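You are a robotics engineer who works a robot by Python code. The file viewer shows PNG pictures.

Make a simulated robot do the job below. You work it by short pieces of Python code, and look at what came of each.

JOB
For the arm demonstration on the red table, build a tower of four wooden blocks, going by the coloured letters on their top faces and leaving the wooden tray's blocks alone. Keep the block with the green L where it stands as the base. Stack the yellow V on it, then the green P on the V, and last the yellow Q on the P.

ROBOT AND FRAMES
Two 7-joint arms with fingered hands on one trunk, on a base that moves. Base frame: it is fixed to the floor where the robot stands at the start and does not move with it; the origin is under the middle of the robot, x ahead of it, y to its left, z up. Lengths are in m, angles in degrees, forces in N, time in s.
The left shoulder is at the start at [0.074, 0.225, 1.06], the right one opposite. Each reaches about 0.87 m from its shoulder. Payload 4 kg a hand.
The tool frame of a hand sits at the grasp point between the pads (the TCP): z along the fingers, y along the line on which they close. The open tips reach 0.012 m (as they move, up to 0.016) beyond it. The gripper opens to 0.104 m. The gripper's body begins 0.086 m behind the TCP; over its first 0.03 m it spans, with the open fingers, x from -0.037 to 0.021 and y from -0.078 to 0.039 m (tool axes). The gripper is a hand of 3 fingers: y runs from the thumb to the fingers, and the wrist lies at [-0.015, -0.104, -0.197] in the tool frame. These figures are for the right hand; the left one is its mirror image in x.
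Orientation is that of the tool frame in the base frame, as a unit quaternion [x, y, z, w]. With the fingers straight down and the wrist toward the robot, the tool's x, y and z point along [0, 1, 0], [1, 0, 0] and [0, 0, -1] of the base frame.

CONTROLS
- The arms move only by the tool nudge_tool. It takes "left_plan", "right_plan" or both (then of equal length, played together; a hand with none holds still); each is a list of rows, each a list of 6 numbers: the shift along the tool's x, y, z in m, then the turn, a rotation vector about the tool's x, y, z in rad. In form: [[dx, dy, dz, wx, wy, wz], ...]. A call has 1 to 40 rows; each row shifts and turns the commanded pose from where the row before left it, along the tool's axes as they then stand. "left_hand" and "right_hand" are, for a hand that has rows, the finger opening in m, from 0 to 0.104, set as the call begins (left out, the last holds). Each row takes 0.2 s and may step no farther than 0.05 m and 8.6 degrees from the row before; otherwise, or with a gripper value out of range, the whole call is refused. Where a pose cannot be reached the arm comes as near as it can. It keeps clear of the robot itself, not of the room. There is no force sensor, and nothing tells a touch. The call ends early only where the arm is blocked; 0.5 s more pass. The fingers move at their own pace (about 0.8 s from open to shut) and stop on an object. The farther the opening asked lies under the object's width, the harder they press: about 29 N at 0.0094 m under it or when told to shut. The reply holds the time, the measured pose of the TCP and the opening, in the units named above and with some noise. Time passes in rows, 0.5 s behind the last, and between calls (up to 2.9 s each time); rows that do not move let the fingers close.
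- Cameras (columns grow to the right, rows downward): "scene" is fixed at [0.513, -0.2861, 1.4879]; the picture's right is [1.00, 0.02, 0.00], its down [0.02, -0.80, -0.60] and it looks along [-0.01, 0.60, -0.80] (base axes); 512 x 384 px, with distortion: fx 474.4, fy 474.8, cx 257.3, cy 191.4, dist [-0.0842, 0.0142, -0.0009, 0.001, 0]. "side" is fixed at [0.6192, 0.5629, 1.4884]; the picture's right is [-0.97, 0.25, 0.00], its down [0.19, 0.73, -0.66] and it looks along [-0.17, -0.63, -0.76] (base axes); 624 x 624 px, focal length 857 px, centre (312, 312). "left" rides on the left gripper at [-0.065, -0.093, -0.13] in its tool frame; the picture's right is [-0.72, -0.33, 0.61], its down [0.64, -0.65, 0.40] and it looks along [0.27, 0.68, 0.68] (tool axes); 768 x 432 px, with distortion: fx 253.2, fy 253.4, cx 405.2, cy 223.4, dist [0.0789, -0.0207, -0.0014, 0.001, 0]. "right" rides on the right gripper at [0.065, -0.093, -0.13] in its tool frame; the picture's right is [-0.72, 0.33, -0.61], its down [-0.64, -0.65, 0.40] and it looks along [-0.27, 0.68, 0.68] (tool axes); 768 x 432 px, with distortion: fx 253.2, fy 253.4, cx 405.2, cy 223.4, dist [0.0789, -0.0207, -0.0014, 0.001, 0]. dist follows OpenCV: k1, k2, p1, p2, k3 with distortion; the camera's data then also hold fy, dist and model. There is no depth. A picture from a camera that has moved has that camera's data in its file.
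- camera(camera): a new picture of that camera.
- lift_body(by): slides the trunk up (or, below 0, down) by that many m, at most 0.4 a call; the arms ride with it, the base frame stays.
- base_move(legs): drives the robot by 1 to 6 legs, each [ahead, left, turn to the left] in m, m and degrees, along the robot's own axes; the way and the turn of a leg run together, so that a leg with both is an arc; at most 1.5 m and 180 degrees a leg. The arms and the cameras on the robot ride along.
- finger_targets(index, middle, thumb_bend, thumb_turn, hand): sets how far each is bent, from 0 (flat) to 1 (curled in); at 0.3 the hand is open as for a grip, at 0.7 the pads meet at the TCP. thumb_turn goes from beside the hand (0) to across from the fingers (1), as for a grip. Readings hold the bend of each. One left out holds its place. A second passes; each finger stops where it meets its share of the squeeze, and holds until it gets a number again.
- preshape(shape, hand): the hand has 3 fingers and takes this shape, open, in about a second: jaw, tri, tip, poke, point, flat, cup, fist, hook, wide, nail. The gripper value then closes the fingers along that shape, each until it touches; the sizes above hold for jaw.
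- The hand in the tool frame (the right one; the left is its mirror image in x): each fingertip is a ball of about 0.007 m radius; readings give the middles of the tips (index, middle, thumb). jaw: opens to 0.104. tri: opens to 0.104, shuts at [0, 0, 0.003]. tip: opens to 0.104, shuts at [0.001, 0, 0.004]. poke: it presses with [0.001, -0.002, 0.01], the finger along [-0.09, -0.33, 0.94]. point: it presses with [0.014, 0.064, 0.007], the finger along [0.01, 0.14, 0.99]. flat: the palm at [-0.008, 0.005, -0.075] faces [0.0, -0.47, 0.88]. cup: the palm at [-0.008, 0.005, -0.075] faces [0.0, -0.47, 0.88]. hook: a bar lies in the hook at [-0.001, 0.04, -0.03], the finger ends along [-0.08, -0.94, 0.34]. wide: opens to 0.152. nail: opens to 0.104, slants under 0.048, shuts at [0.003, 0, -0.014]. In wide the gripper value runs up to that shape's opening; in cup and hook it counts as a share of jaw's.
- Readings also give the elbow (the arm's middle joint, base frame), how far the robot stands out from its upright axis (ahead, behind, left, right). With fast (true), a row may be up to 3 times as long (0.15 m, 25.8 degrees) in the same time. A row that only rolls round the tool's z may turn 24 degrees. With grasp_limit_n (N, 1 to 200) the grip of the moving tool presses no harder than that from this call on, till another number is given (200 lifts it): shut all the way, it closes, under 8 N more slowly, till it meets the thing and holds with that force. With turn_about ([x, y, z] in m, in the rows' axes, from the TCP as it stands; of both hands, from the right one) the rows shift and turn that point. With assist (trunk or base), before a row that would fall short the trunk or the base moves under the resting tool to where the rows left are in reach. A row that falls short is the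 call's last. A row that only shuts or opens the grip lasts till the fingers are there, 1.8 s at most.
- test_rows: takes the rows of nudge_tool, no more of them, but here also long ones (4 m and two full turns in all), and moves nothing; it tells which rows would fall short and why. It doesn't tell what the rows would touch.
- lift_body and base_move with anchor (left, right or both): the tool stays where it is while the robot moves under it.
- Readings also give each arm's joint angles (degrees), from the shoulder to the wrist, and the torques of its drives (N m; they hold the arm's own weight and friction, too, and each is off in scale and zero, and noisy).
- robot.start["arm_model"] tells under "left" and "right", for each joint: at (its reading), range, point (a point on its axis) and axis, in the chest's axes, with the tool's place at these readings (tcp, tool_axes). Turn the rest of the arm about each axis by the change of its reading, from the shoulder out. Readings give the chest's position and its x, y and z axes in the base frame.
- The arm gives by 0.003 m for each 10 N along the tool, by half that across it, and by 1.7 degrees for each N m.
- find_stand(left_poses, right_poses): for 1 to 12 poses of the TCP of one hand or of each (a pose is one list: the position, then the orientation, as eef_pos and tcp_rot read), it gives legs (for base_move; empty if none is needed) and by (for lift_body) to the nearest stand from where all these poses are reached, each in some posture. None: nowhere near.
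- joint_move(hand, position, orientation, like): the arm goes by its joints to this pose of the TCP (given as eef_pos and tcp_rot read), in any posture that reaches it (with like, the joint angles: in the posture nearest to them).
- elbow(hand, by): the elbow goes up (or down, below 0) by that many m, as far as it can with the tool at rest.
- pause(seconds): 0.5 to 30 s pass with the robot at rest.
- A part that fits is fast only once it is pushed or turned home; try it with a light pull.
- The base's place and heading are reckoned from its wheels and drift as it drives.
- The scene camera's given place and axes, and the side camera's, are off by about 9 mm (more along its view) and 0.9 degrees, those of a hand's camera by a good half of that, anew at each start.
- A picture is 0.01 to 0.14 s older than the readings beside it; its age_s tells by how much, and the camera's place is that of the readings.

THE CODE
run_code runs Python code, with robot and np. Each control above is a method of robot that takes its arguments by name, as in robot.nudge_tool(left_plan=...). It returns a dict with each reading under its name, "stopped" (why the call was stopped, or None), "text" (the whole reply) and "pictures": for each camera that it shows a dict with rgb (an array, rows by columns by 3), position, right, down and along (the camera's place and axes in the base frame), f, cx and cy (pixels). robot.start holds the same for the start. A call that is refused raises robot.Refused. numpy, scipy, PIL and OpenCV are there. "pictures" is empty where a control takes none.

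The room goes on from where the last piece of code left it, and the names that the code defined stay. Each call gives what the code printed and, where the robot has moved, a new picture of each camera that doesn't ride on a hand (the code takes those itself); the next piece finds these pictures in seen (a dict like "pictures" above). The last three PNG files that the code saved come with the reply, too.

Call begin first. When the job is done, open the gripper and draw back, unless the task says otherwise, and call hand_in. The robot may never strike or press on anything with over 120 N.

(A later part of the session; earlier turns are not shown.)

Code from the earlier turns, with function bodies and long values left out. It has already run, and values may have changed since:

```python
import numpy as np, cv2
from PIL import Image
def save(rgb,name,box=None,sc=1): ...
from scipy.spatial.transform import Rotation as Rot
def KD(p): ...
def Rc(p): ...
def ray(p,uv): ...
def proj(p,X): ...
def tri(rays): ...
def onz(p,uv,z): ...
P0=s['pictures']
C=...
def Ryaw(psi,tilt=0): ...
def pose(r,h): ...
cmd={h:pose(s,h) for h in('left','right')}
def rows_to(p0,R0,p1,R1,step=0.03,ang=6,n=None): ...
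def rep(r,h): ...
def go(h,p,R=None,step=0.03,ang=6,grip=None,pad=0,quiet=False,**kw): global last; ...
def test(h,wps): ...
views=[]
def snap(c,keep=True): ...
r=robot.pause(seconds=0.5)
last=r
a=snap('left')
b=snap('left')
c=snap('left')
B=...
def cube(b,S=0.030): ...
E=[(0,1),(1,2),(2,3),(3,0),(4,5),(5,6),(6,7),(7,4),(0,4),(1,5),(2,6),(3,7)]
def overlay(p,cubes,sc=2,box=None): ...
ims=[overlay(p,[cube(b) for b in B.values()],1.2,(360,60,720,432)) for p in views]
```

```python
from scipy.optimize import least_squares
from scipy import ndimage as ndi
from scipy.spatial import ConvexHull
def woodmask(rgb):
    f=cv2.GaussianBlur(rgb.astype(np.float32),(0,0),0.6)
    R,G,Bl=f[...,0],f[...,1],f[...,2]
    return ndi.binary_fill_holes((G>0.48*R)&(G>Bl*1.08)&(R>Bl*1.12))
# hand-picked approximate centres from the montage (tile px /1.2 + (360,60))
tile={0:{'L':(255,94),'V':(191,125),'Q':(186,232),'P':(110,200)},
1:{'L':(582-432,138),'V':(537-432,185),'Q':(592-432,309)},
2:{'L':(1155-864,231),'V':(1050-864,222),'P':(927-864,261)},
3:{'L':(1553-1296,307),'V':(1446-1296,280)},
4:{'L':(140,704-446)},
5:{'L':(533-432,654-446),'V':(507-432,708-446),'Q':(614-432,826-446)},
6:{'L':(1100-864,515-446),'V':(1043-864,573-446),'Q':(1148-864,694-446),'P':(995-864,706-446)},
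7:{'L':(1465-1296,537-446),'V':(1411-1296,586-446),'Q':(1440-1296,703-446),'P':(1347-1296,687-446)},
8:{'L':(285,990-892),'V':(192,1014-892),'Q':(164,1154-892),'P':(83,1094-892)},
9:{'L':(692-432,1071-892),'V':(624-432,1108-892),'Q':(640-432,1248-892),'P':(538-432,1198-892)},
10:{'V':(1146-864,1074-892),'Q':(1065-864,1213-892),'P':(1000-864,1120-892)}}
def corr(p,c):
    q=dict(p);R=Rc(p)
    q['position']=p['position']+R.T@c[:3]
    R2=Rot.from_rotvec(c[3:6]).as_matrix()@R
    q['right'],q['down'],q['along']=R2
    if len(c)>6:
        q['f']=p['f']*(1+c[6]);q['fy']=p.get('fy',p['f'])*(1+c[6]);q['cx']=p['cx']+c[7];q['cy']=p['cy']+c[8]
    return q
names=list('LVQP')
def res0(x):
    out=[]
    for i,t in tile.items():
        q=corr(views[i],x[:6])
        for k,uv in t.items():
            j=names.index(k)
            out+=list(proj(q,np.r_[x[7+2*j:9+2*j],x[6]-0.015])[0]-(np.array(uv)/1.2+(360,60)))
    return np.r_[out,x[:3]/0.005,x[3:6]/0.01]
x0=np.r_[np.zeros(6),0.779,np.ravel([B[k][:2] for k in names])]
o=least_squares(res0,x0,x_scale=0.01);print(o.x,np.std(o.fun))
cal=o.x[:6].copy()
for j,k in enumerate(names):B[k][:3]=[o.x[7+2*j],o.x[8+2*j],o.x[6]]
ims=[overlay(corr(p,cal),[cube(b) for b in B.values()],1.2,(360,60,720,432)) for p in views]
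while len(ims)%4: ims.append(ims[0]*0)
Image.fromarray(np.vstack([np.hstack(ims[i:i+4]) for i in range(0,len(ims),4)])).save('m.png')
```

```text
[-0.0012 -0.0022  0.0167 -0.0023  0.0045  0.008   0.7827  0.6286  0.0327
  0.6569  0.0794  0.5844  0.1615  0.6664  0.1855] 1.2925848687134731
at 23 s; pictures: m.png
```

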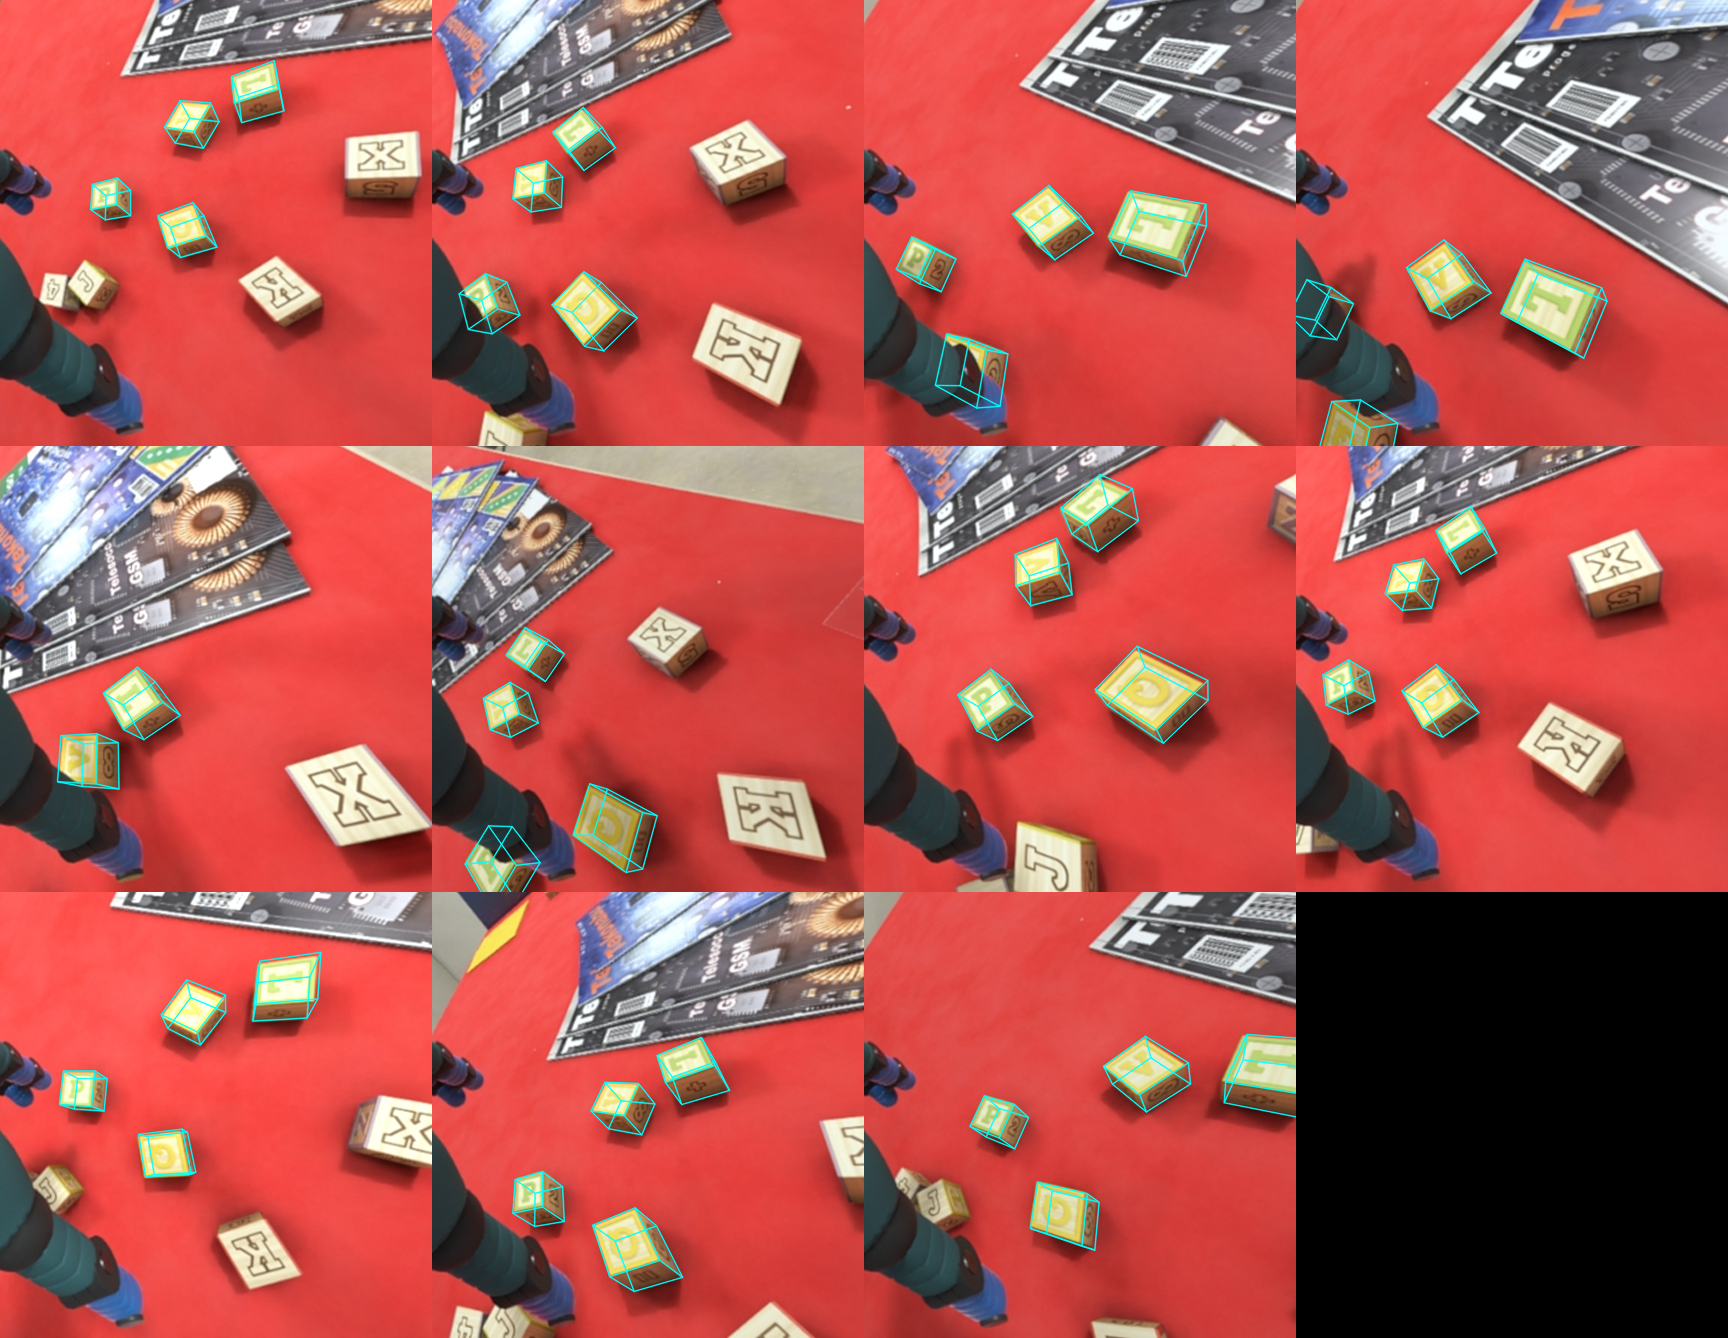

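```python
def feat(rgb):
    f=rgb.astype(np.float32);return f[...,1]-0.27*f[...,0]
def sil_edges(q,c):
    uv=proj(q,c);h=ConvexHull(uv).vertices
    return [(h[i],h[(i+1)%len(h)]) for i in range(len(h))],uv
def measure(q,c,rng=4,ns=7):
    F=feat(q['rgb']);rgb=q['rgb'].astype(np.float32);H,W=F.shape
    ed,uv=sil_edges(q,c);cen=uv.mean(0);out=[]
    for i,j in ed:
        d=uv[j]-uv[i];L=np.linalg.norm(d)
        if L<7:continue
        n=np.array([d[1],-d[0]])/L
        if n@(uv[i]-cen)<0:n=-n
        for t in np.linspace(0.2,0.8,ns):
            p=proj(q,c[i]*(1-t)+c[j]*t)[0]
            ss=np.arange(-rng-3,rng+3.01,0.25);pts=p+ss[:,None]*n
            if pts.min()<1 or pts[:,0].max()>W-2 or pts[:,1].max()>H-2:continue
            v=ndi.map_coordinates(F,[pts[:,1],pts[:,0]],order=1)
            col=np.array([ndi.map_coordinates(rgb[...,k],[pts[:,1],pts[:,0]],order=1) for k in range(3)]).T
            g=-ndi.gaussian_filter1d(v,2,order=1)*4
            ok=np.zeros(len(ss),bool);ok[12:-12]=True
            idx=[k for k in np.where(ok)[0] if g[k]>4 and g[k]>=g[k-1] and g[k]>g[k+1] and col[k+10,1]<0.4*col[k+10,0] and col[k+10,2]<0.45*col[k+10,0] and col[k-7,1]>0.45*col[k-7,0] and col[k-7,1]>col[k-7,2]]
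            if not idx:continue
            k=max(idx,key=lambda k:g[k]);dl=0.5*(g[k-1]-g[k+1])/(g[k-1]-2*g[k]+g[k+1])
            out.append((i,j,t,p+(ss[k]+0.25*dl)*n,n))
    return out
def eres(q,c,m):
    if not m:return np.zeros(0)
    X=np.array([c[i]*(1-t)+c[j]*t for i,j,t,_,_ in m]);uv=proj(q,X)
    return np.sum((uv-np.array([a[3] for a in m]))*np.array([a[4] for a in m]),1)
def unpack(x):
    return x[:9],x[9],{k:[x[11+3*j],x[12+3*j],x[10],x[13+3*j]] for j,k in enumerate(names)}
for fprior in (1e-5,0.02):
  x=np.r_[cal[:6],0,0,0,0.030,B['L'][2],np.ravel([[B[k][0],B[k][1],B[k][3]] for k in names])]
  for it,rng in enumerate((5,3,2)):
    c9,S,Bx=unpack(x)
    M={(i,k):measure(corr(views[i],c9),cube(Bx[k],S),rng) for i in tile for k in tile[i]}
    def res(x):
        c9,S,Bx=unpack(x)
        return np.concatenate([eres(corr(views[i],c9),cube(Bx[k],S),m) for (i,k),m in M.items()]+[c9[:3]/0.005,c9[3:6]/0.01,[c9[6]/fprior,c9[7]/(fprior*100),c9[8]/(fprior*100)]])
    o=least_squares(res,x,x_scale='jac',loss='soft_l1',f_scale=0.5);x=o.x
  print(len(o.fun),np.std(o.fun),np.median(abs(o.fun)));print(unpack(x))
  if fprior<1e-3:xA=x.copy()
  else:xB=x.copy()
```

```text
1429 0.62253763964389 0.423022081119677
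(array([-0.0015, -0.0042,  0.0146,  0.0026,  0.0062,  0.0072,  0.    ,
       -0.    , -0.    ]), np.float64(0.029472487803323663), {'L': [np.float64(0.6294576143315874), np.float64(0.032796243970537084), np.float64(0.7828720806461864), np.float64(46.013925458115466)], 'V': [np.float64(0.6566289266936253), np.float64(0.07948727694861782), np.float64(0.7828720806461864), np.float64(15.37249360053412)], 'Q': [np.float64(0.5844970411274191), np.float64(0.16203393224894802), np.float64(0.7828720806461864), np.float64(61.448114733222674)], 'P': [np.float64(0.6672538376016404), np.float64(0.18538325801222216), np.float64(0.7828720806461864), np.float64(47.95220520379206)]})
1428 0.6178841273098615 0.431424096866829
(array([-0.0021, -0.0043,  0.013 ,  0.0001,  0.0087,  0.0075,  0.0052,
       -1.1493, -0.7994]), np.float64(0.029465613070288943), {'L': [np.float64(0.6294284787664066), np.float64(0.03285938464259757), np.float64(0.7830378949173042), np.float64(46.00599735229508)], 'V': [np.float64(0.6565859476858664), np.float64(0.07956231500673076), np.float64(0.7830378949173042), np.float64(15.374033196134446)], 'Q': [np.float64(0.5845217224348931), np.float64(0.1620901933733855), np.float64(0.7830378949173042), np.float64(61.44113110889943)], 'P': [np.float64(0.6671783959571553), np.float64(0.1854063211434889), np.float64(0.7830378949173042), np.float64(47.98247084739108)]})
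at 23 s; pictures: none, as the robot has not moved
```

```python
cal,S,B=unpack(xA);B={k:[float(a) for a in v] for k,v in B.items()}
def tips(r,h):
    p,R=pose(r,h);return p+np.array(r[h+'_fingertips'])@R.T
def drawtips(im,q,T,sc,col,off=(0,0)):
    for t in T:
        uv=(proj(q,t)[0]+.5)*sc-.5-np.array(off)*sc
        pts=[]
        d=t-q['position'];d/=np.linalg.norm(d);a=np.cross(d,[0,0,1.]);a/=np.linalg.norm(a);b=np.cross(d,a)
        ring=np.array([t+0.007*(np.cos(w)*a+np.sin(w)*b) for w in np.linspace(0,6.283,24)])
        cv2.polylines(im,[((proj(q,ring)+.5)*sc-.5-np.array(off)*sc).astype(np.int32)],True,col,1,cv2.LINE_AA)
p=views[-1];T=tips(p['r'],'left')
im=overlay(p,[],4);drawtips(im,p,T,4,(255,255,0));drawtips(im,corr(p,cal),T,4,(0,255,0))
Image.fromarray(im[170*4:,320*4:560*4]).save('t.png')
# calibrate the fixed cameras on the cubes
calF={}
for n,idx in(('side',0),('scene',1)):
    p=P0[n];obs=[];X=[]
    for k in names:
        c=cube(B[k],S)[:4]
        for u in C[k][idx]:
            uv=(100+u[0]/3.5-.5,350+u[1]/3.5-.5) if idx==0 else (220+u[0]/5-.5,140+u[1]/5-.5)
            w=onz(p,uv,0.779)+[0.004,-0.011,0];obs.append(uv);X.append(c[np.argmin(np.linalg.norm(c-w,axis=1))])
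    obs=np.array(obs);X=np.array(X)
    o=least_squares(lambda c:np.r_[(proj(corr(p,c),X)-obs).ravel()/0.5,c[:3]/0.009,c[3:]/0.012],np.zeros(6),x_scale=0.01)
    c=o.x
    for rng in(2,2):
        M={k:measure(corr(p,c),cube(B[k],S),rng) for k in names}
        o=least_squares(lambda c:np.concatenate([eres(corr(p,c),cube(B[k],S),m)/0.5 for k,m in M.items()]+[c[:3]/0.009,c[3:]/0.012]),c,x_scale=0.01,loss='soft_l1');c=o.x
    calF[n]=c;print(n,c,np.std(o.fun)*0.5)
```

```text
side [-0.0053 -0.0068 -0.0017 -0.0039 -0.0047 -0.0059] 0.3777011261096271
scene [ 0.0066  0.0035  0.0045  0.0082 -0.0024  0.002 ] 0.2667517296997286
at 23 s; pictures: t.png
```

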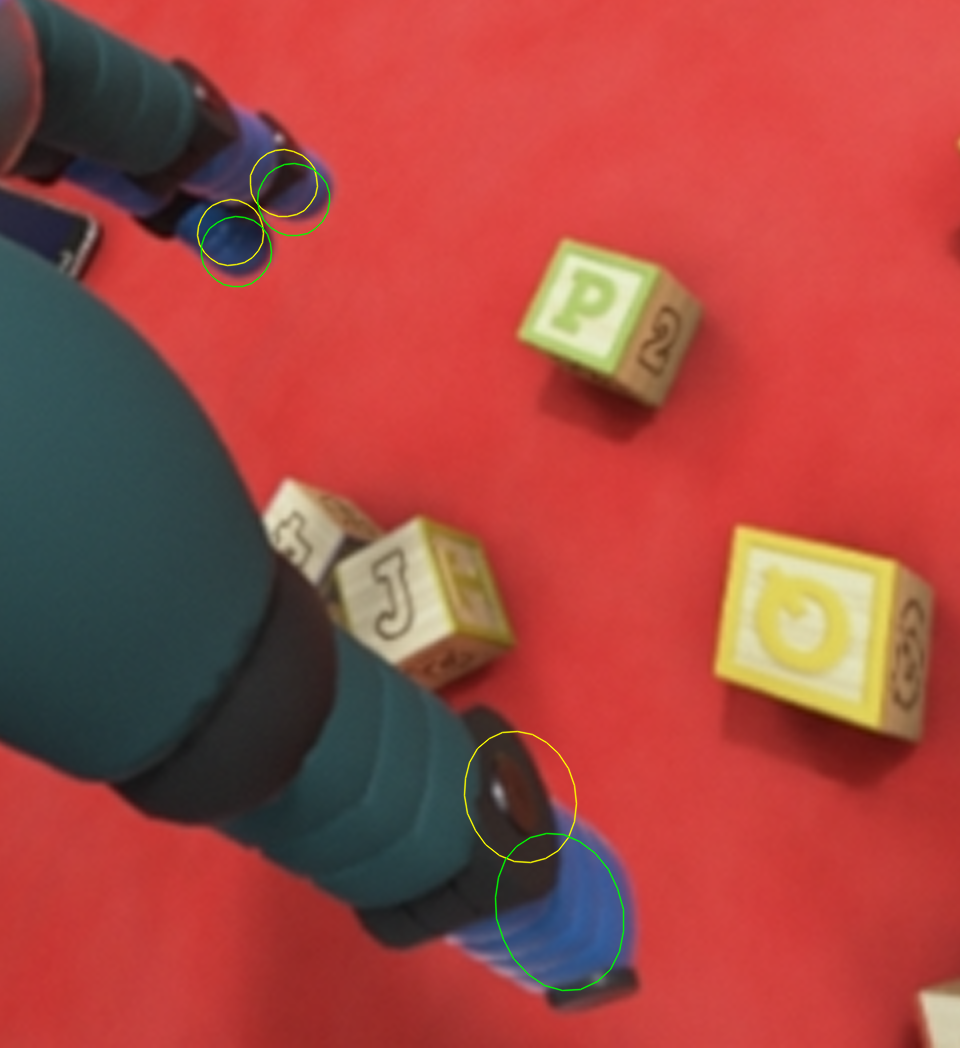

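```python
def fine(h,p,R,n=3,tol=0.0005,axes=(1,1,1),**kw):
    p=np.array(p,float)
    for i in range(n):
        pm,Rm=pose(last,h);e=(p-pm)*axes;er=Rot.from_matrix(R@Rm.T).as_rotvec()
        if np.linalg.norm(e)<tol and np.linalg.norm(er)<0.005:break
        assert np.linalg.norm(e)<0.008,e
        go(h,cmd[h][0]+0.8*e,Rot.from_rotvec(0.8*er).as_matrix()@cmd[h][1],pad=2,quiet=True,**kw)
    rep(last,h);print('  cmd-meas',cmd[h][0]-pose(last,h)[0])
RV=Ryaw(B['V'][3]);pV=np.array([B['V'][0],B['V'][1],0])-0.001*RV[:,0]
go('left',pV+[0,0,0.84],RV,pad=2,grip=0.03);print(last['left_fingertips'],last['left_bend'])
go('left',pV+[0,0,0.81],RV,step=0.01,pad=3,grip=0.056);print(last['left_fingertips'],last['left_bend'])
fine('left',pV+[0,0,0.81],RV)
p=snap('left');q=corr(p,cal)
im=overlay(q,[cube(b,S) for b in B.values()],3);drawtips(im,q,tips(last,'left'),3,(0,255,0))
Image.fromarray(im[150*3:,320*3:720*3]).save('t.png')
```

```text
left t 25.0 pos [0.6573 0.0765 0.8436] yaw 15.4 z [-0.0036  0.0052 -1.    ] gap 0.0293 stopped None
[[-0.0064, 0.0222, 0.0041], [0.0116, 0.0218, 0.004], [-0.0001, -0.0232, 0.0031]] [0.59, 0.59, 0.59, 1.0]
left t 26.3 pos [0.6561 0.0777 0.813 ] yaw 15.4 z [-0.0036  0.0052 -1.    ] gap 0.0542 stopped None
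[[-0.0055, 0.0345, 0.0038], [0.0114, 0.0351, 0.0042], [-0.0001, -0.0355, 0.0031]] [0.49, 0.49, 0.49, 1.0]
left t 28.5 pos [0.6575 0.0792 0.8095] yaw 15.3 z [-0.0048  0.0036 -1.    ] gap 0.0542 stopped None
  cmd-meas [ 0.0001  0.0007 -0.0031]
at 29 s; pictures: scene, side, t.png
```

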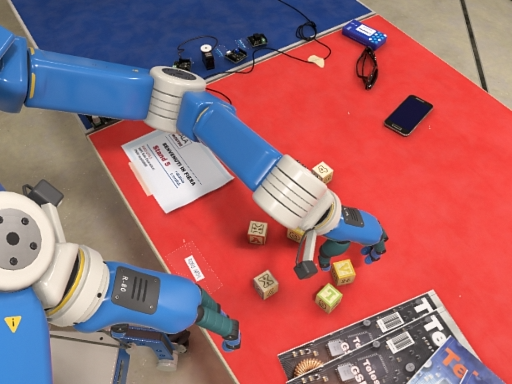

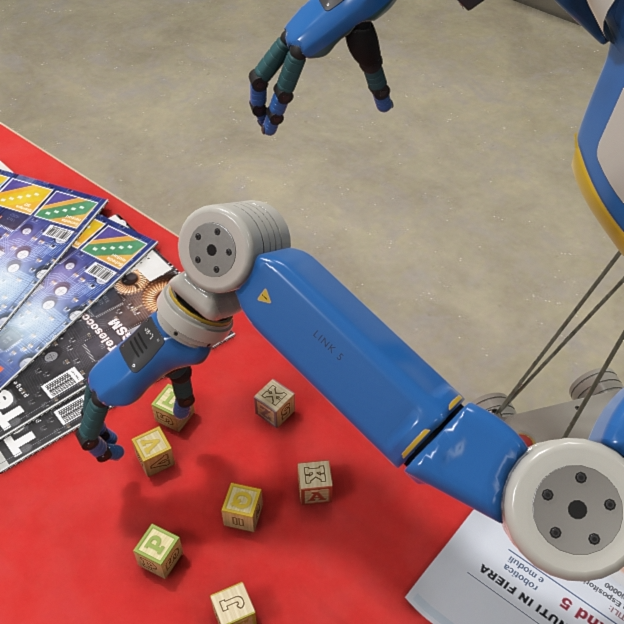

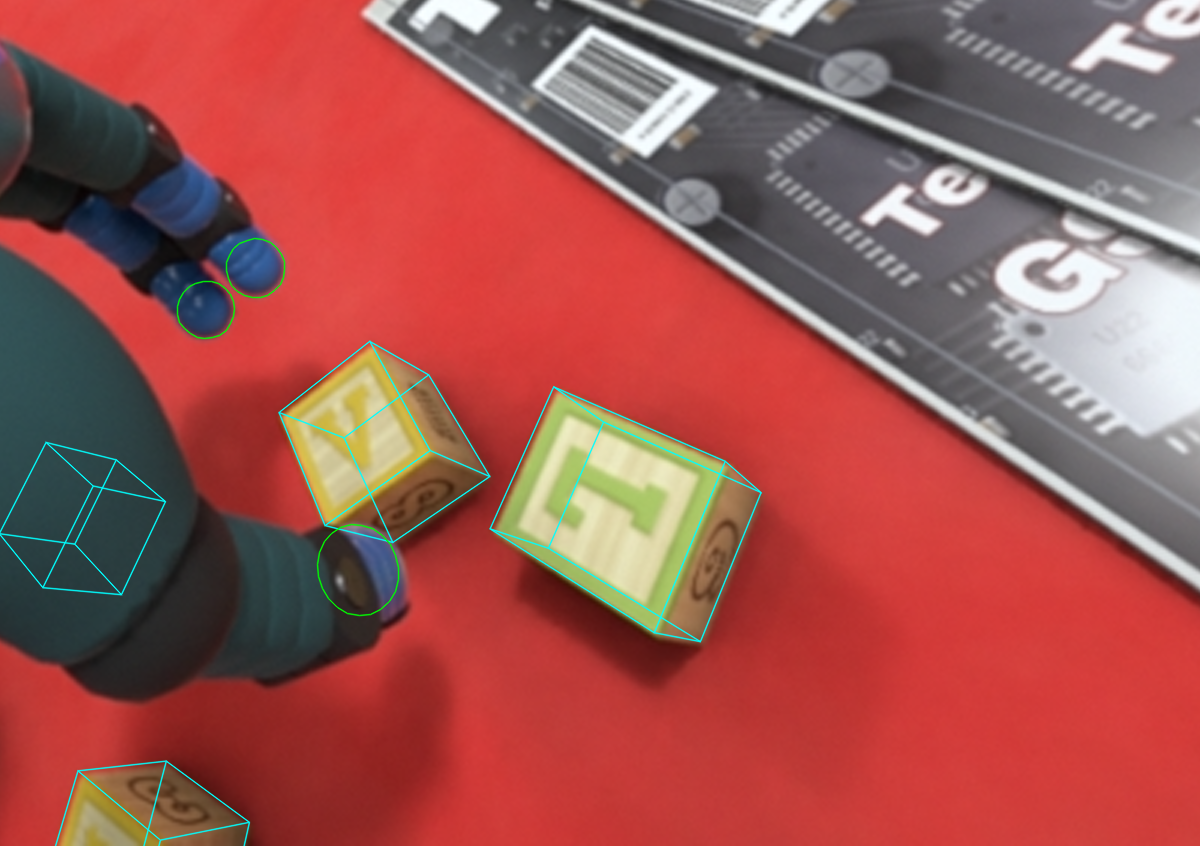

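```python
def mv(h,p,R=None,**kw):
    pm,Rm=pose(last,h);off=cmd[h][0]-pm
    assert np.linalg.norm(off)<0.008,off
    return go(h,np.array(p)+off,R,**kw)
def look(cubes,name='t.png',keep=False):
    p=snap('left',keep);q=corr(p,cal)
    im=overlay(q,cubes,3);drawtips(im,q,tips(last,'left'),3,(0,255,0))
    Image.fromarray(im[150*3:,320*3:720*3]).save(name);return q
mv('left',pV+[0,0,0.79],step=0.005,pad=2)
mv('left',pV+[0,0,0.7725],step=0.004,pad=2)
fine('left',pV+[0,0,0.7725],RV)
q=look([cube(b,S) for b in B.values()])
```

```text
left t 29.8 pos [0.6566 0.0784 0.7887] yaw 15.4 z [ 0.0005  0.0072 -1.    ] gap 0.0542 stopped None
left t 31.3 pos [0.6578 0.0777 0.7722] yaw 15.4 z [ 0.0005  0.0072 -1.    ] gap 0.0542 stopped None
left t 33.4 pos [0.6563 0.0782 0.7717] yaw 15.3 z [-0.0012 -0.0016 -1.    ] gap 0.0542 stopped None
  cmd-meas [ 0.      0.0014 -0.0018]
at 33 s; pictures: scene, side, t.png
```

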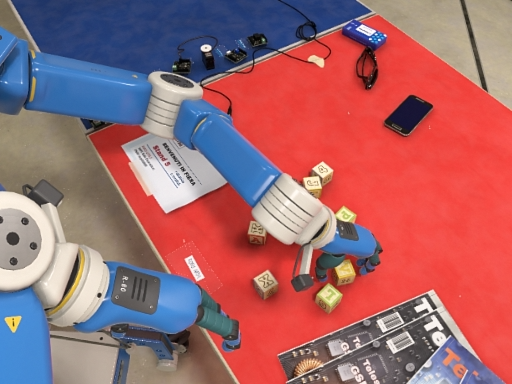

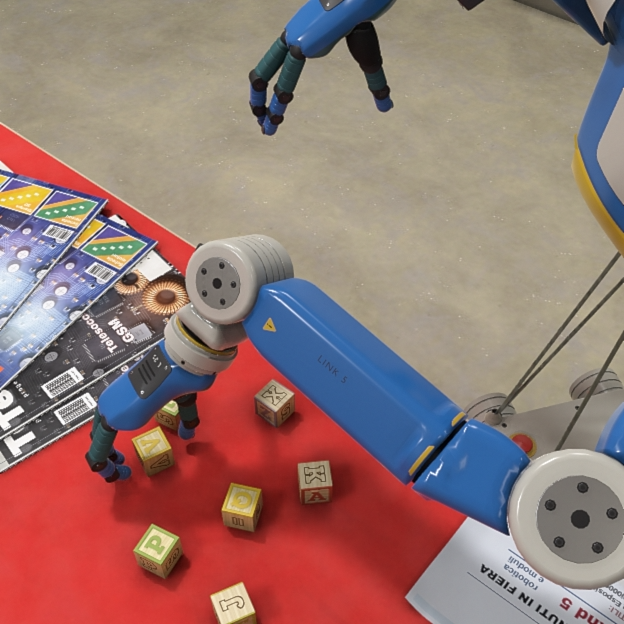

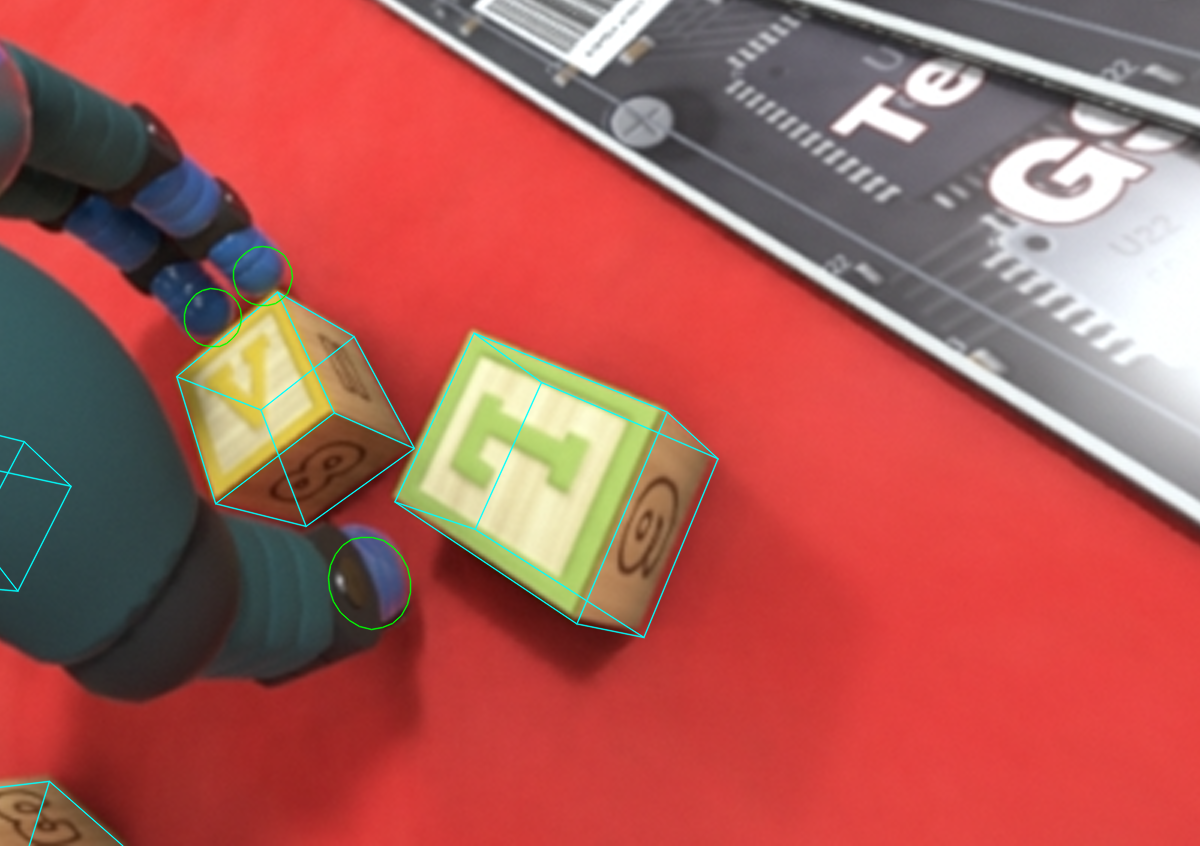

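```python
for p in views[-6:]+[snap('left',False)]:
    t,R=p['tcp'];print(R.T@(p['position']-t),Rot.from_matrix(R.T@Rc(p).T).as_rotvec(degrees=True))
for i in range(2):
    last=robot.pause(seconds=0.5);rep(last,'left');print(last['left_fingertips'])
```

```text
[-0.0647 -0.0925 -0.1316] [ -38.8259  -47.7989 -134.3333]
[-0.0653 -0.0932 -0.1322] [ -38.7981  -47.863  -134.3678]
[-0.065  -0.0949 -0.1314] [ -38.8986  -47.6293 -134.3055]
[-0.066  -0.0934 -0.1305] [ -38.9054  -47.7981 -134.297 ]
[-0.0667 -0.0936 -0.1299] [ -38.929   -47.7777 -134.4482]
[-0.0653 -0.095  -0.13  ] [ -39.0469  -47.834  -134.4117]
[-0.0642 -0.0929 -0.1313] [ -38.7696  -47.9937 -134.3809]
left t 33.9 pos [0.6563 0.0784 0.7716] yaw 15.3 z [-0.0012 -0.0016 -1.    ] gap 0.0542 stopped None
[[-0.0055, 0.0345, 0.0038], [0.0114, 0.0351, 0.0042], [-0.0001, -0.0355, 0.0031]]
left t 34.4 pos [0.6563 0.0784 0.7717] yaw 15.3 z [-0.0012 -0.0016 -1.    ] gap 0.0542 stopped None
[[-0.0055, 0.0345, 0.0038], [0.0114, 0.0351, 0.0042], [-0.0001, -0.0355, 0.0031]]
at 34 s; pictures: scene, side
```

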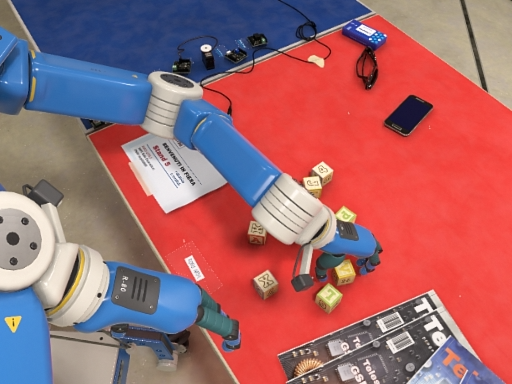

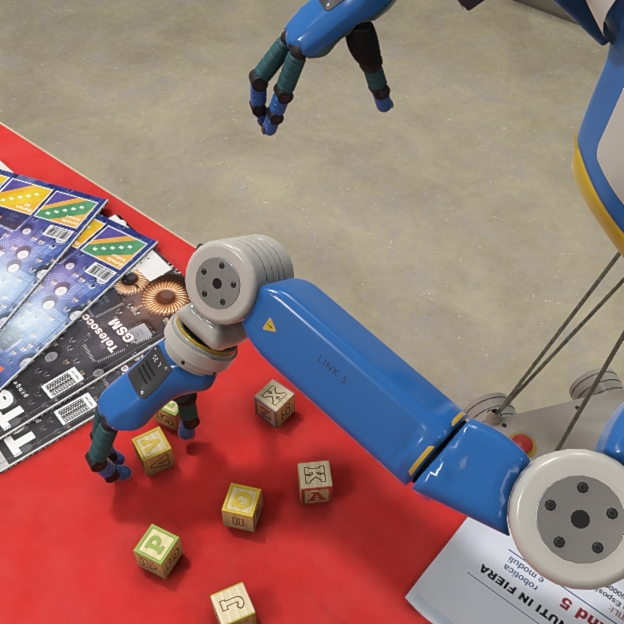

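```python
tct=np.array([-0.065,-0.093,-0.13])
Rct=Rot.from_matrix(np.array([p['tcp'][1].T@Rc(p).T for p in views])).mean().as_matrix()
print(np.mean([p['tcp'][1].T@(p['position']-p['tcp'][0]) for p in views],0))
def tcpc(p):
    R=Rc(p).T@Rct.T;R=Rot.from_matrix(R).as_matrix();return p['position']-R@tct,R
def look(cubes,name='t.png',keep=False):
    p=snap('left',keep);q=corr(p,cal);t,R=tcpc(p);q['T']=(t,R)
    print('tcp by camera',t,'yaw %.1f'%np.degrees(np.arctan2(R[1,1],R[0,1])),R[:,2])
    cs=[c(t,R) if callable(c) else c for c in cubes]
    im=overlay(q,cs,3);drawtips(im,q,t+np.array(last['left_fingertips'])@R.T,3,(0,255,0))
    Image.fromarray(im[150*3:,320*3:720*3]).save(name);return q
q0=look([cube(b,S) for b in B.values()])
last=robot.nudge_tool(left_plan=[[0.]*6]*8,left_hand=0.0,grasp_limit_n=7);rep(last,'left');print(last['left_fingertips'],last['left_bend'])
q=look([cube(b,S) for b in B.values()])
```

```text
[-0.0651 -0.0935 -0.1309]
tcp by camera [0.6565 0.079  0.7729] yaw 15.3 [ 0.0005 -0.0026 -1.    ]
left t 37.4 pos [0.6563 0.0783 0.7716] yaw 15.3 z [-0.0012 -0.0016 -1.    ] gap 0.0255 stopped None
[[-0.0058, 0.0191, 0.0045], [0.0114, 0.0191, 0.0044], [0.0006, -0.0228, 0.0028]] [0.61, 0.61, 0.59, 1.0]
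tcp by camera [0.6565 0.0789 0.7729] yaw 15.3 [ 0.0005 -0.0027 -1.    ]
at 37 s; pictures: scene, side, t.png
```

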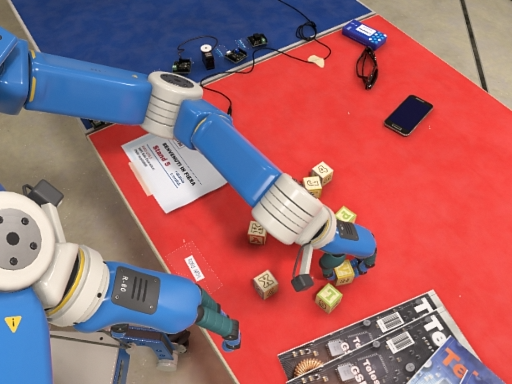

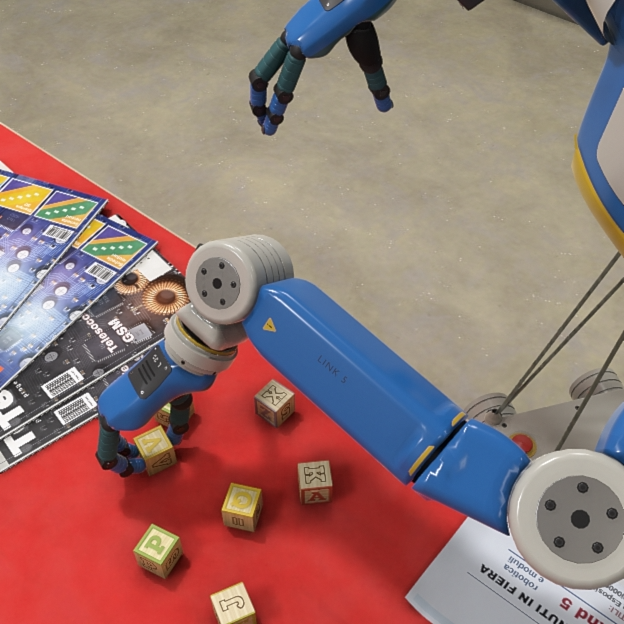

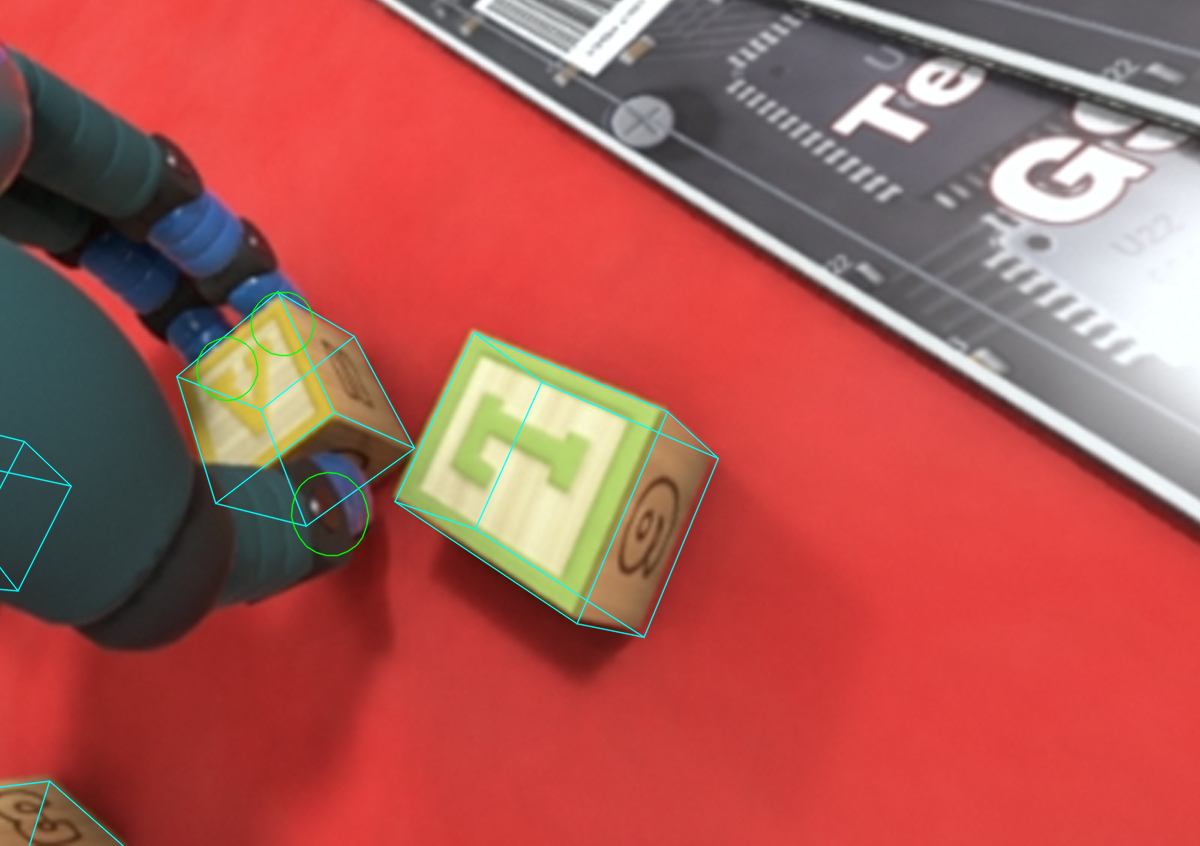

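```python
t,R=q['T'];held=(cube(B['V'],S)-t)@R;print(held.mean(0))
go('left',cmd['left'][0]+[0,0,0.012],step=0.004)
go('left',cmd['left'][0]+[0,0,0.04],step=0.01,pad=2);print(last['left_fingertips'])
q=look([cube(B['L'],S),lambda t,R:t+held@R.T])
save(q['rgb'],'z.png',(370,230,470,330),9)
```

```text
[0.0006 0.0003 0.0048]
left t 38.5 pos [0.6575 0.0782 0.7853] yaw 15.3 z [ 0.0004 -0.0028 -1.    ] gap 0.0255 stopped None
left t 40.0 pos [0.6567 0.0796 0.8236] yaw 15.3 z [-0.0012 -0.0016 -1.    ] gap 0.0256 stopped None
[[-0.0058, 0.0191, 0.0045], [0.0114, 0.0191, 0.0044], [0.0006, -0.0228, 0.0028]]
tcp by camera [0.6572 0.0788 0.8251] yaw 15.4 [ 0.0008 -0.0027 -1.    ]
at 40 s; pictures: scene, side, t.png, z.png
```

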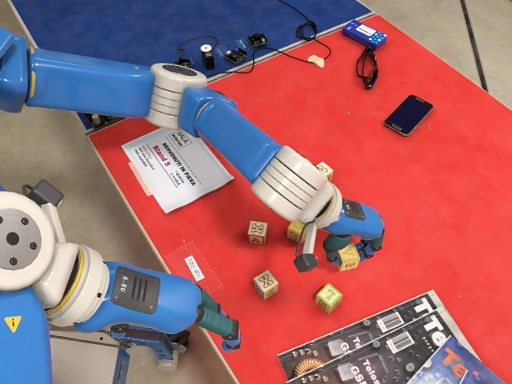

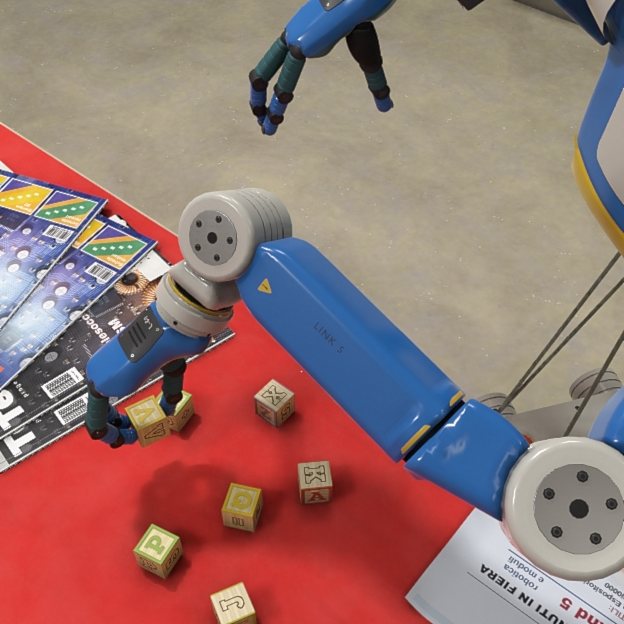

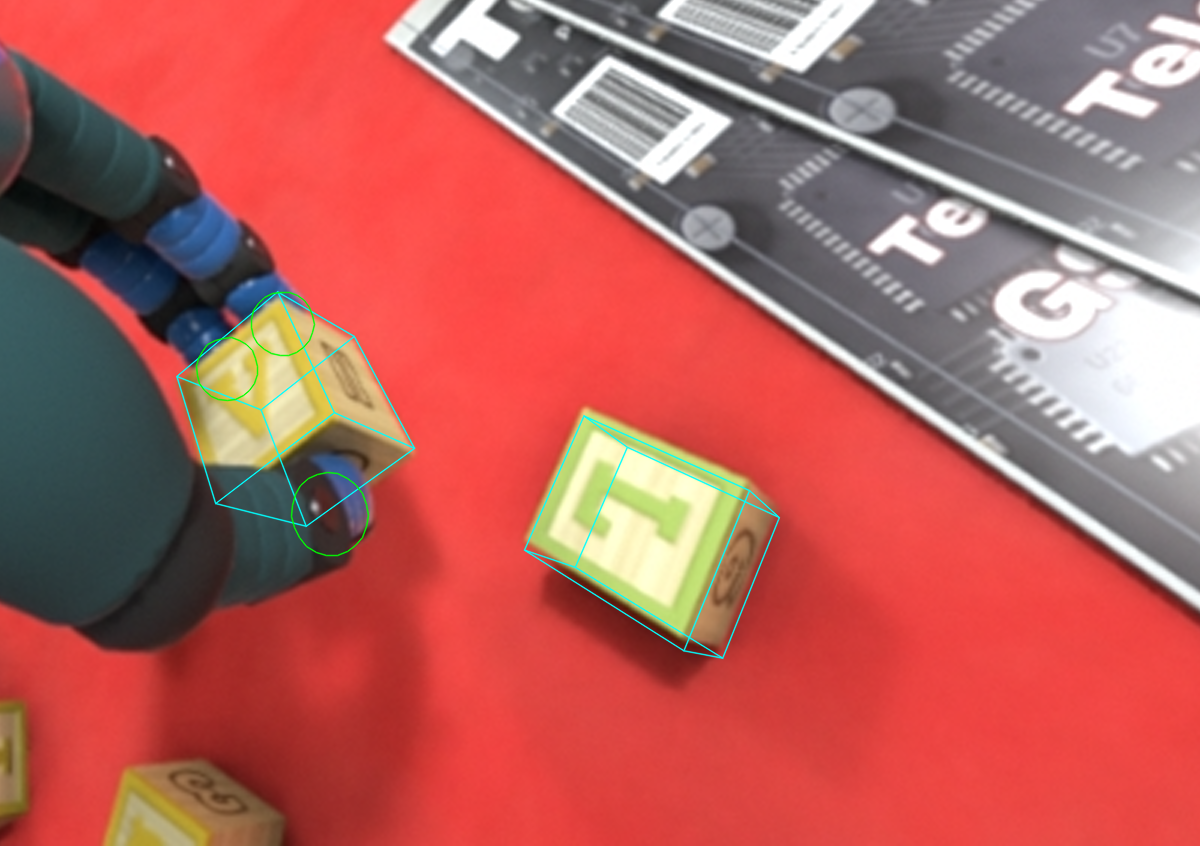

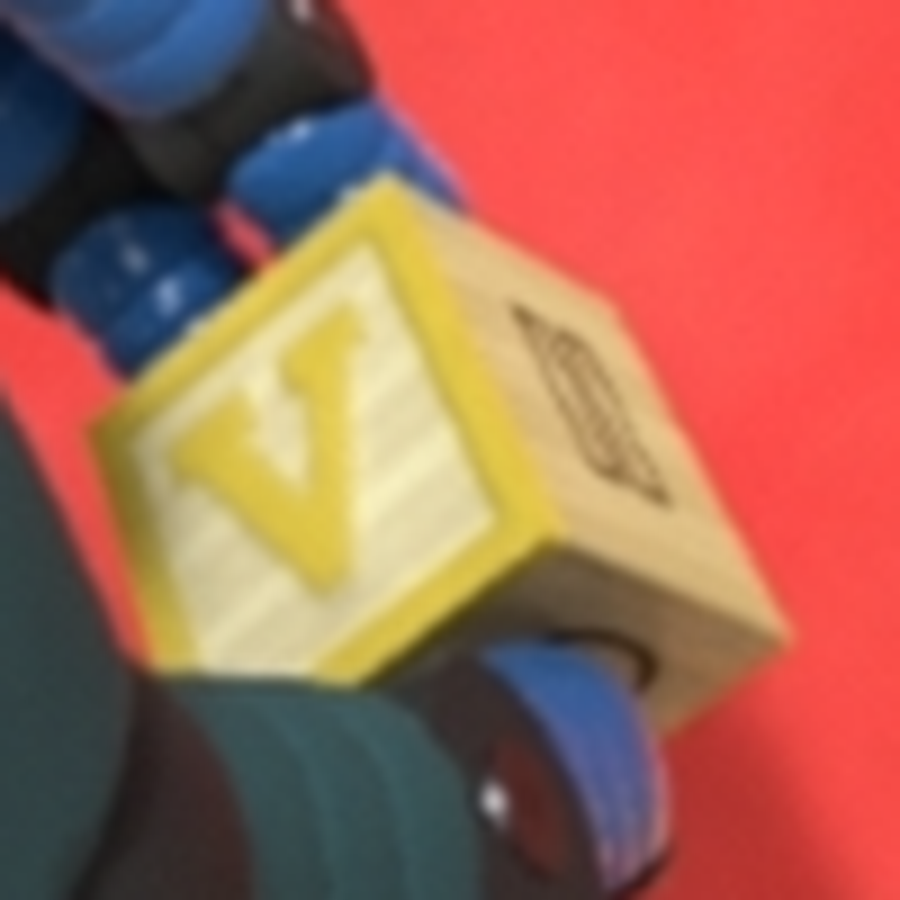

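```python
def fitheld(q,held,pts,box=(370,230),sc=9):
    t,R=q['T'];uv=np.array(pts)/sc+box-.5;c0=held.mean(0)
    pr=proj(q,t+held@R.T);vis=[int(np.argmin(np.linalg.norm(pr-u,axis=1))) for u in uv]
    f=lambda x:(held-c0)@Rot.from_rotvec(x[3:]).as_matrix().T+c0+x[:3]
    o=least_squares(lambda x:np.r_[(proj(q,t+f(x)[vis]@R.T)-uv).ravel()/0.4,x[:3]/[0.001,0.002,0.0005],x[3:]/0.03],np.zeros(6),x_scale=0.001)
    print(vis,o.x[:3],np.degrees(o.x[3:]),np.round(o.fun[:-6]*0.4,1));return f(o.x)
held=fitheld(q,held,[(388,172),(611,305),(795,638),(559,533),(85,432)]);print(held.mean(0))
def heldyaw(held,R):
    d=(held[0]-held[1])@R.T;return np.degrees(np.arctan2(d[1],d[0]))
RL=Ryaw(B['L'][3]-90);print(heldyaw(held,RL)%90)
def target(held,R,xy,zbottom):
    c=held.mean(0)@R.T;return np.array([xy[0],xy[1],zbottom+S/2])-c
go('left',target(held,RL,B['L'],B['L'][2]+0.022),RL,step=0.01,ang=4,pad=2)
go('left',target(held,RL,B['L'],B['L'][2]+0.010),RL,step=0.004,pad=3)
q=look([cube(B['L'],S),lambda t,R:t+held@R.T])
```

```text
[3, 7, 6, 2, 0] [ 0.0005 -0.0009  0.0005] [-0.0276  0.3144 -0.8132] [-0.4  0.   0.2  0.   0.3  0.2  0.1  0.  -0.4 -0.3]
[ 0.0011 -0.0006  0.0052]
46.929158337432106
left t 43.5 pos [0.6286 0.0311 0.8285] yaw -44.1 z [-0.0018 -0.0008 -1.    ] gap 0.0256 stopped None
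left t 45.1 pos [0.6295 0.0312 0.816 ] yaw -43.8 z [-0.0018 -0.0008 -1.    ] gap 0.0256 stopped None
tcp by camera [0.6278 0.0306 0.8164] yaw -43.9 [-0.001  -0.0035 -1.    ]
at 45 s; pictures: scene, side, t.png
```

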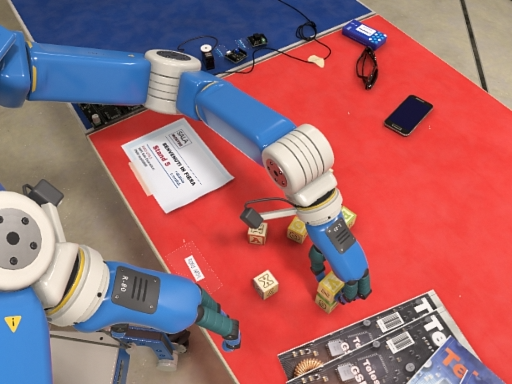

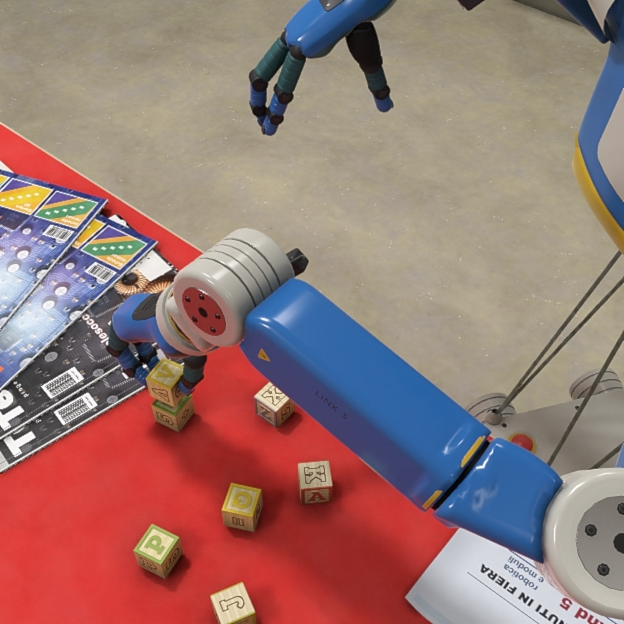

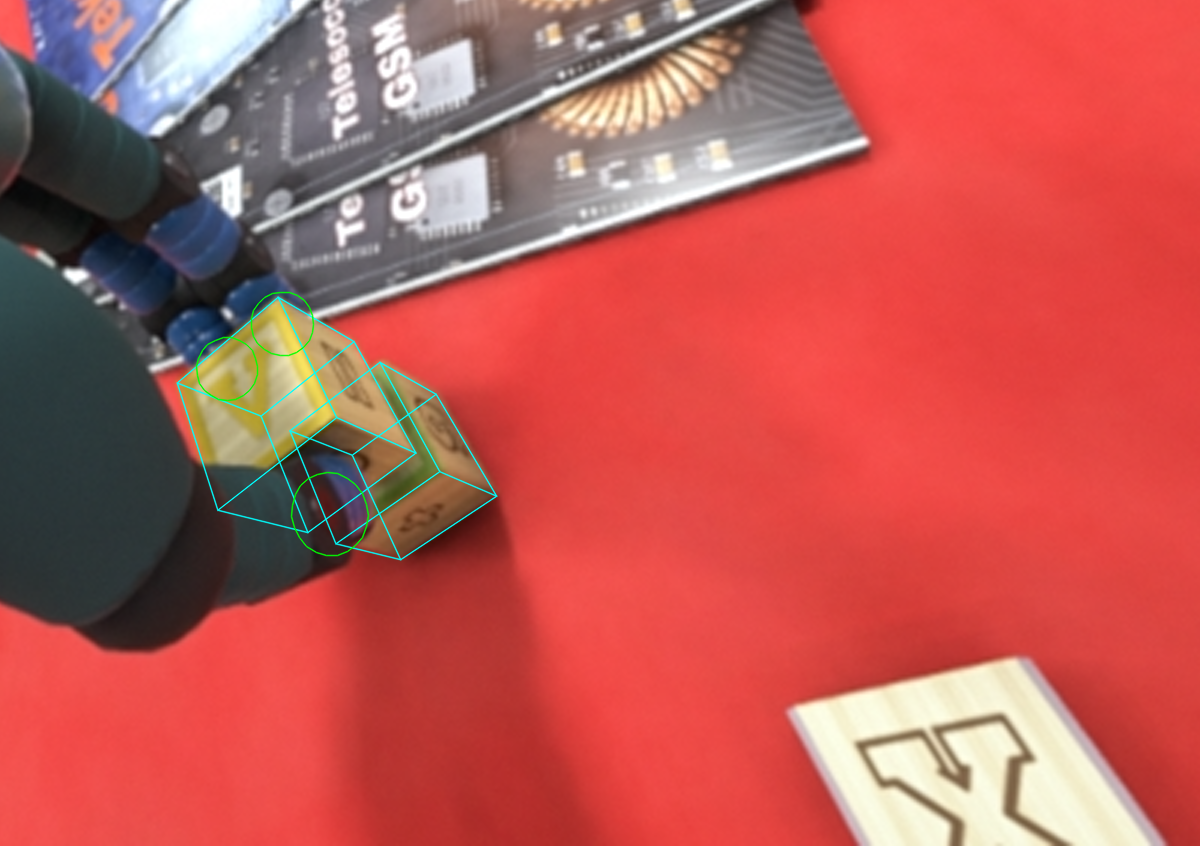

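```python
def fixed_views(cubes,cen,name='f.png',half=0.06,draw=True):
    ims=[]
    for n in('side','scene'):
        p=snap(n,False);qq=corr(p,calF[n]);uv=proj(qq,np.array(cen))[0];r=half*qq['f']/np.linalg.norm(np.array(cen)-qq['position'])
        sc=350/r;im=overlay(qq,cubes if draw else [],sc);u,v=(uv*sc).astype(int)
        im=cv2.copyMakeBorder(im,400,400,400,400,cv2.BORDER_CONSTANT);ims.append(im[v+50:v+750,u+50:u+750])
    Image.fromarray(np.hstack(ims)).save(name)
def relfit(q,b):
    d=np.zeros(3)
    for rng in(3,2):
        m=measure(q,cube(b,S)+d,rng)
        o=least_squares(lambda d:np.r_[eres(q,cube(b,S)+d,m)/0.5,d/[0.003,0.003,0.0005]],d,x_scale=0.001,loss='soft_l1');d=o.x
    t,R=q['T'];c=t+held.mean(0)@R.T
    e=np.array(b[:3])+d+[0,0,S/2]-c
    print('n',len(m),'seen shift',d,'to go',e,'held yaw',heldyaw(held,R)%90,'vs',b[3]);return e
e=relfit(q,B['L'])
go('left',cmd['left'][0]+e+[0,0,0.003],Ryaw(-0.9)@Ryaw(0).T@cmd['left'][1],step=0.002,pad=3)
q=look([cube(B['L'],S),lambda t,R:t+held@R.T]);e=relfit(q,B['L'])
t,R=q['T'];fixed_views([cube(B['L'],S),t+held@R.T],B['L'][:3])
```

```text
n 27 seen shift [-0.0003 -0.0006  0.0001] to go [ 0.001   0.0004 -0.0136] held yaw 46.99716874571036 vs 46.013925458115466
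left t 47.0 pos [0.6301 0.0309 0.8057] yaw -45.1 z [-0.0055 -0.0023 -1.    ] gap 0.0262 stopped None
tcp by camera [0.6295 0.0311 0.8062] yaw -45.0 [-0.0061 -0.0028 -1.    ]
n 24 seen shift [-0.001  -0.0007 -0.    ] to go [-0.0014 -0.0002 -0.0034] held yaw 45.93068167386848 vs 46.013925458115466
at 47 s; pictures: scene, side, t.png, f.png
```

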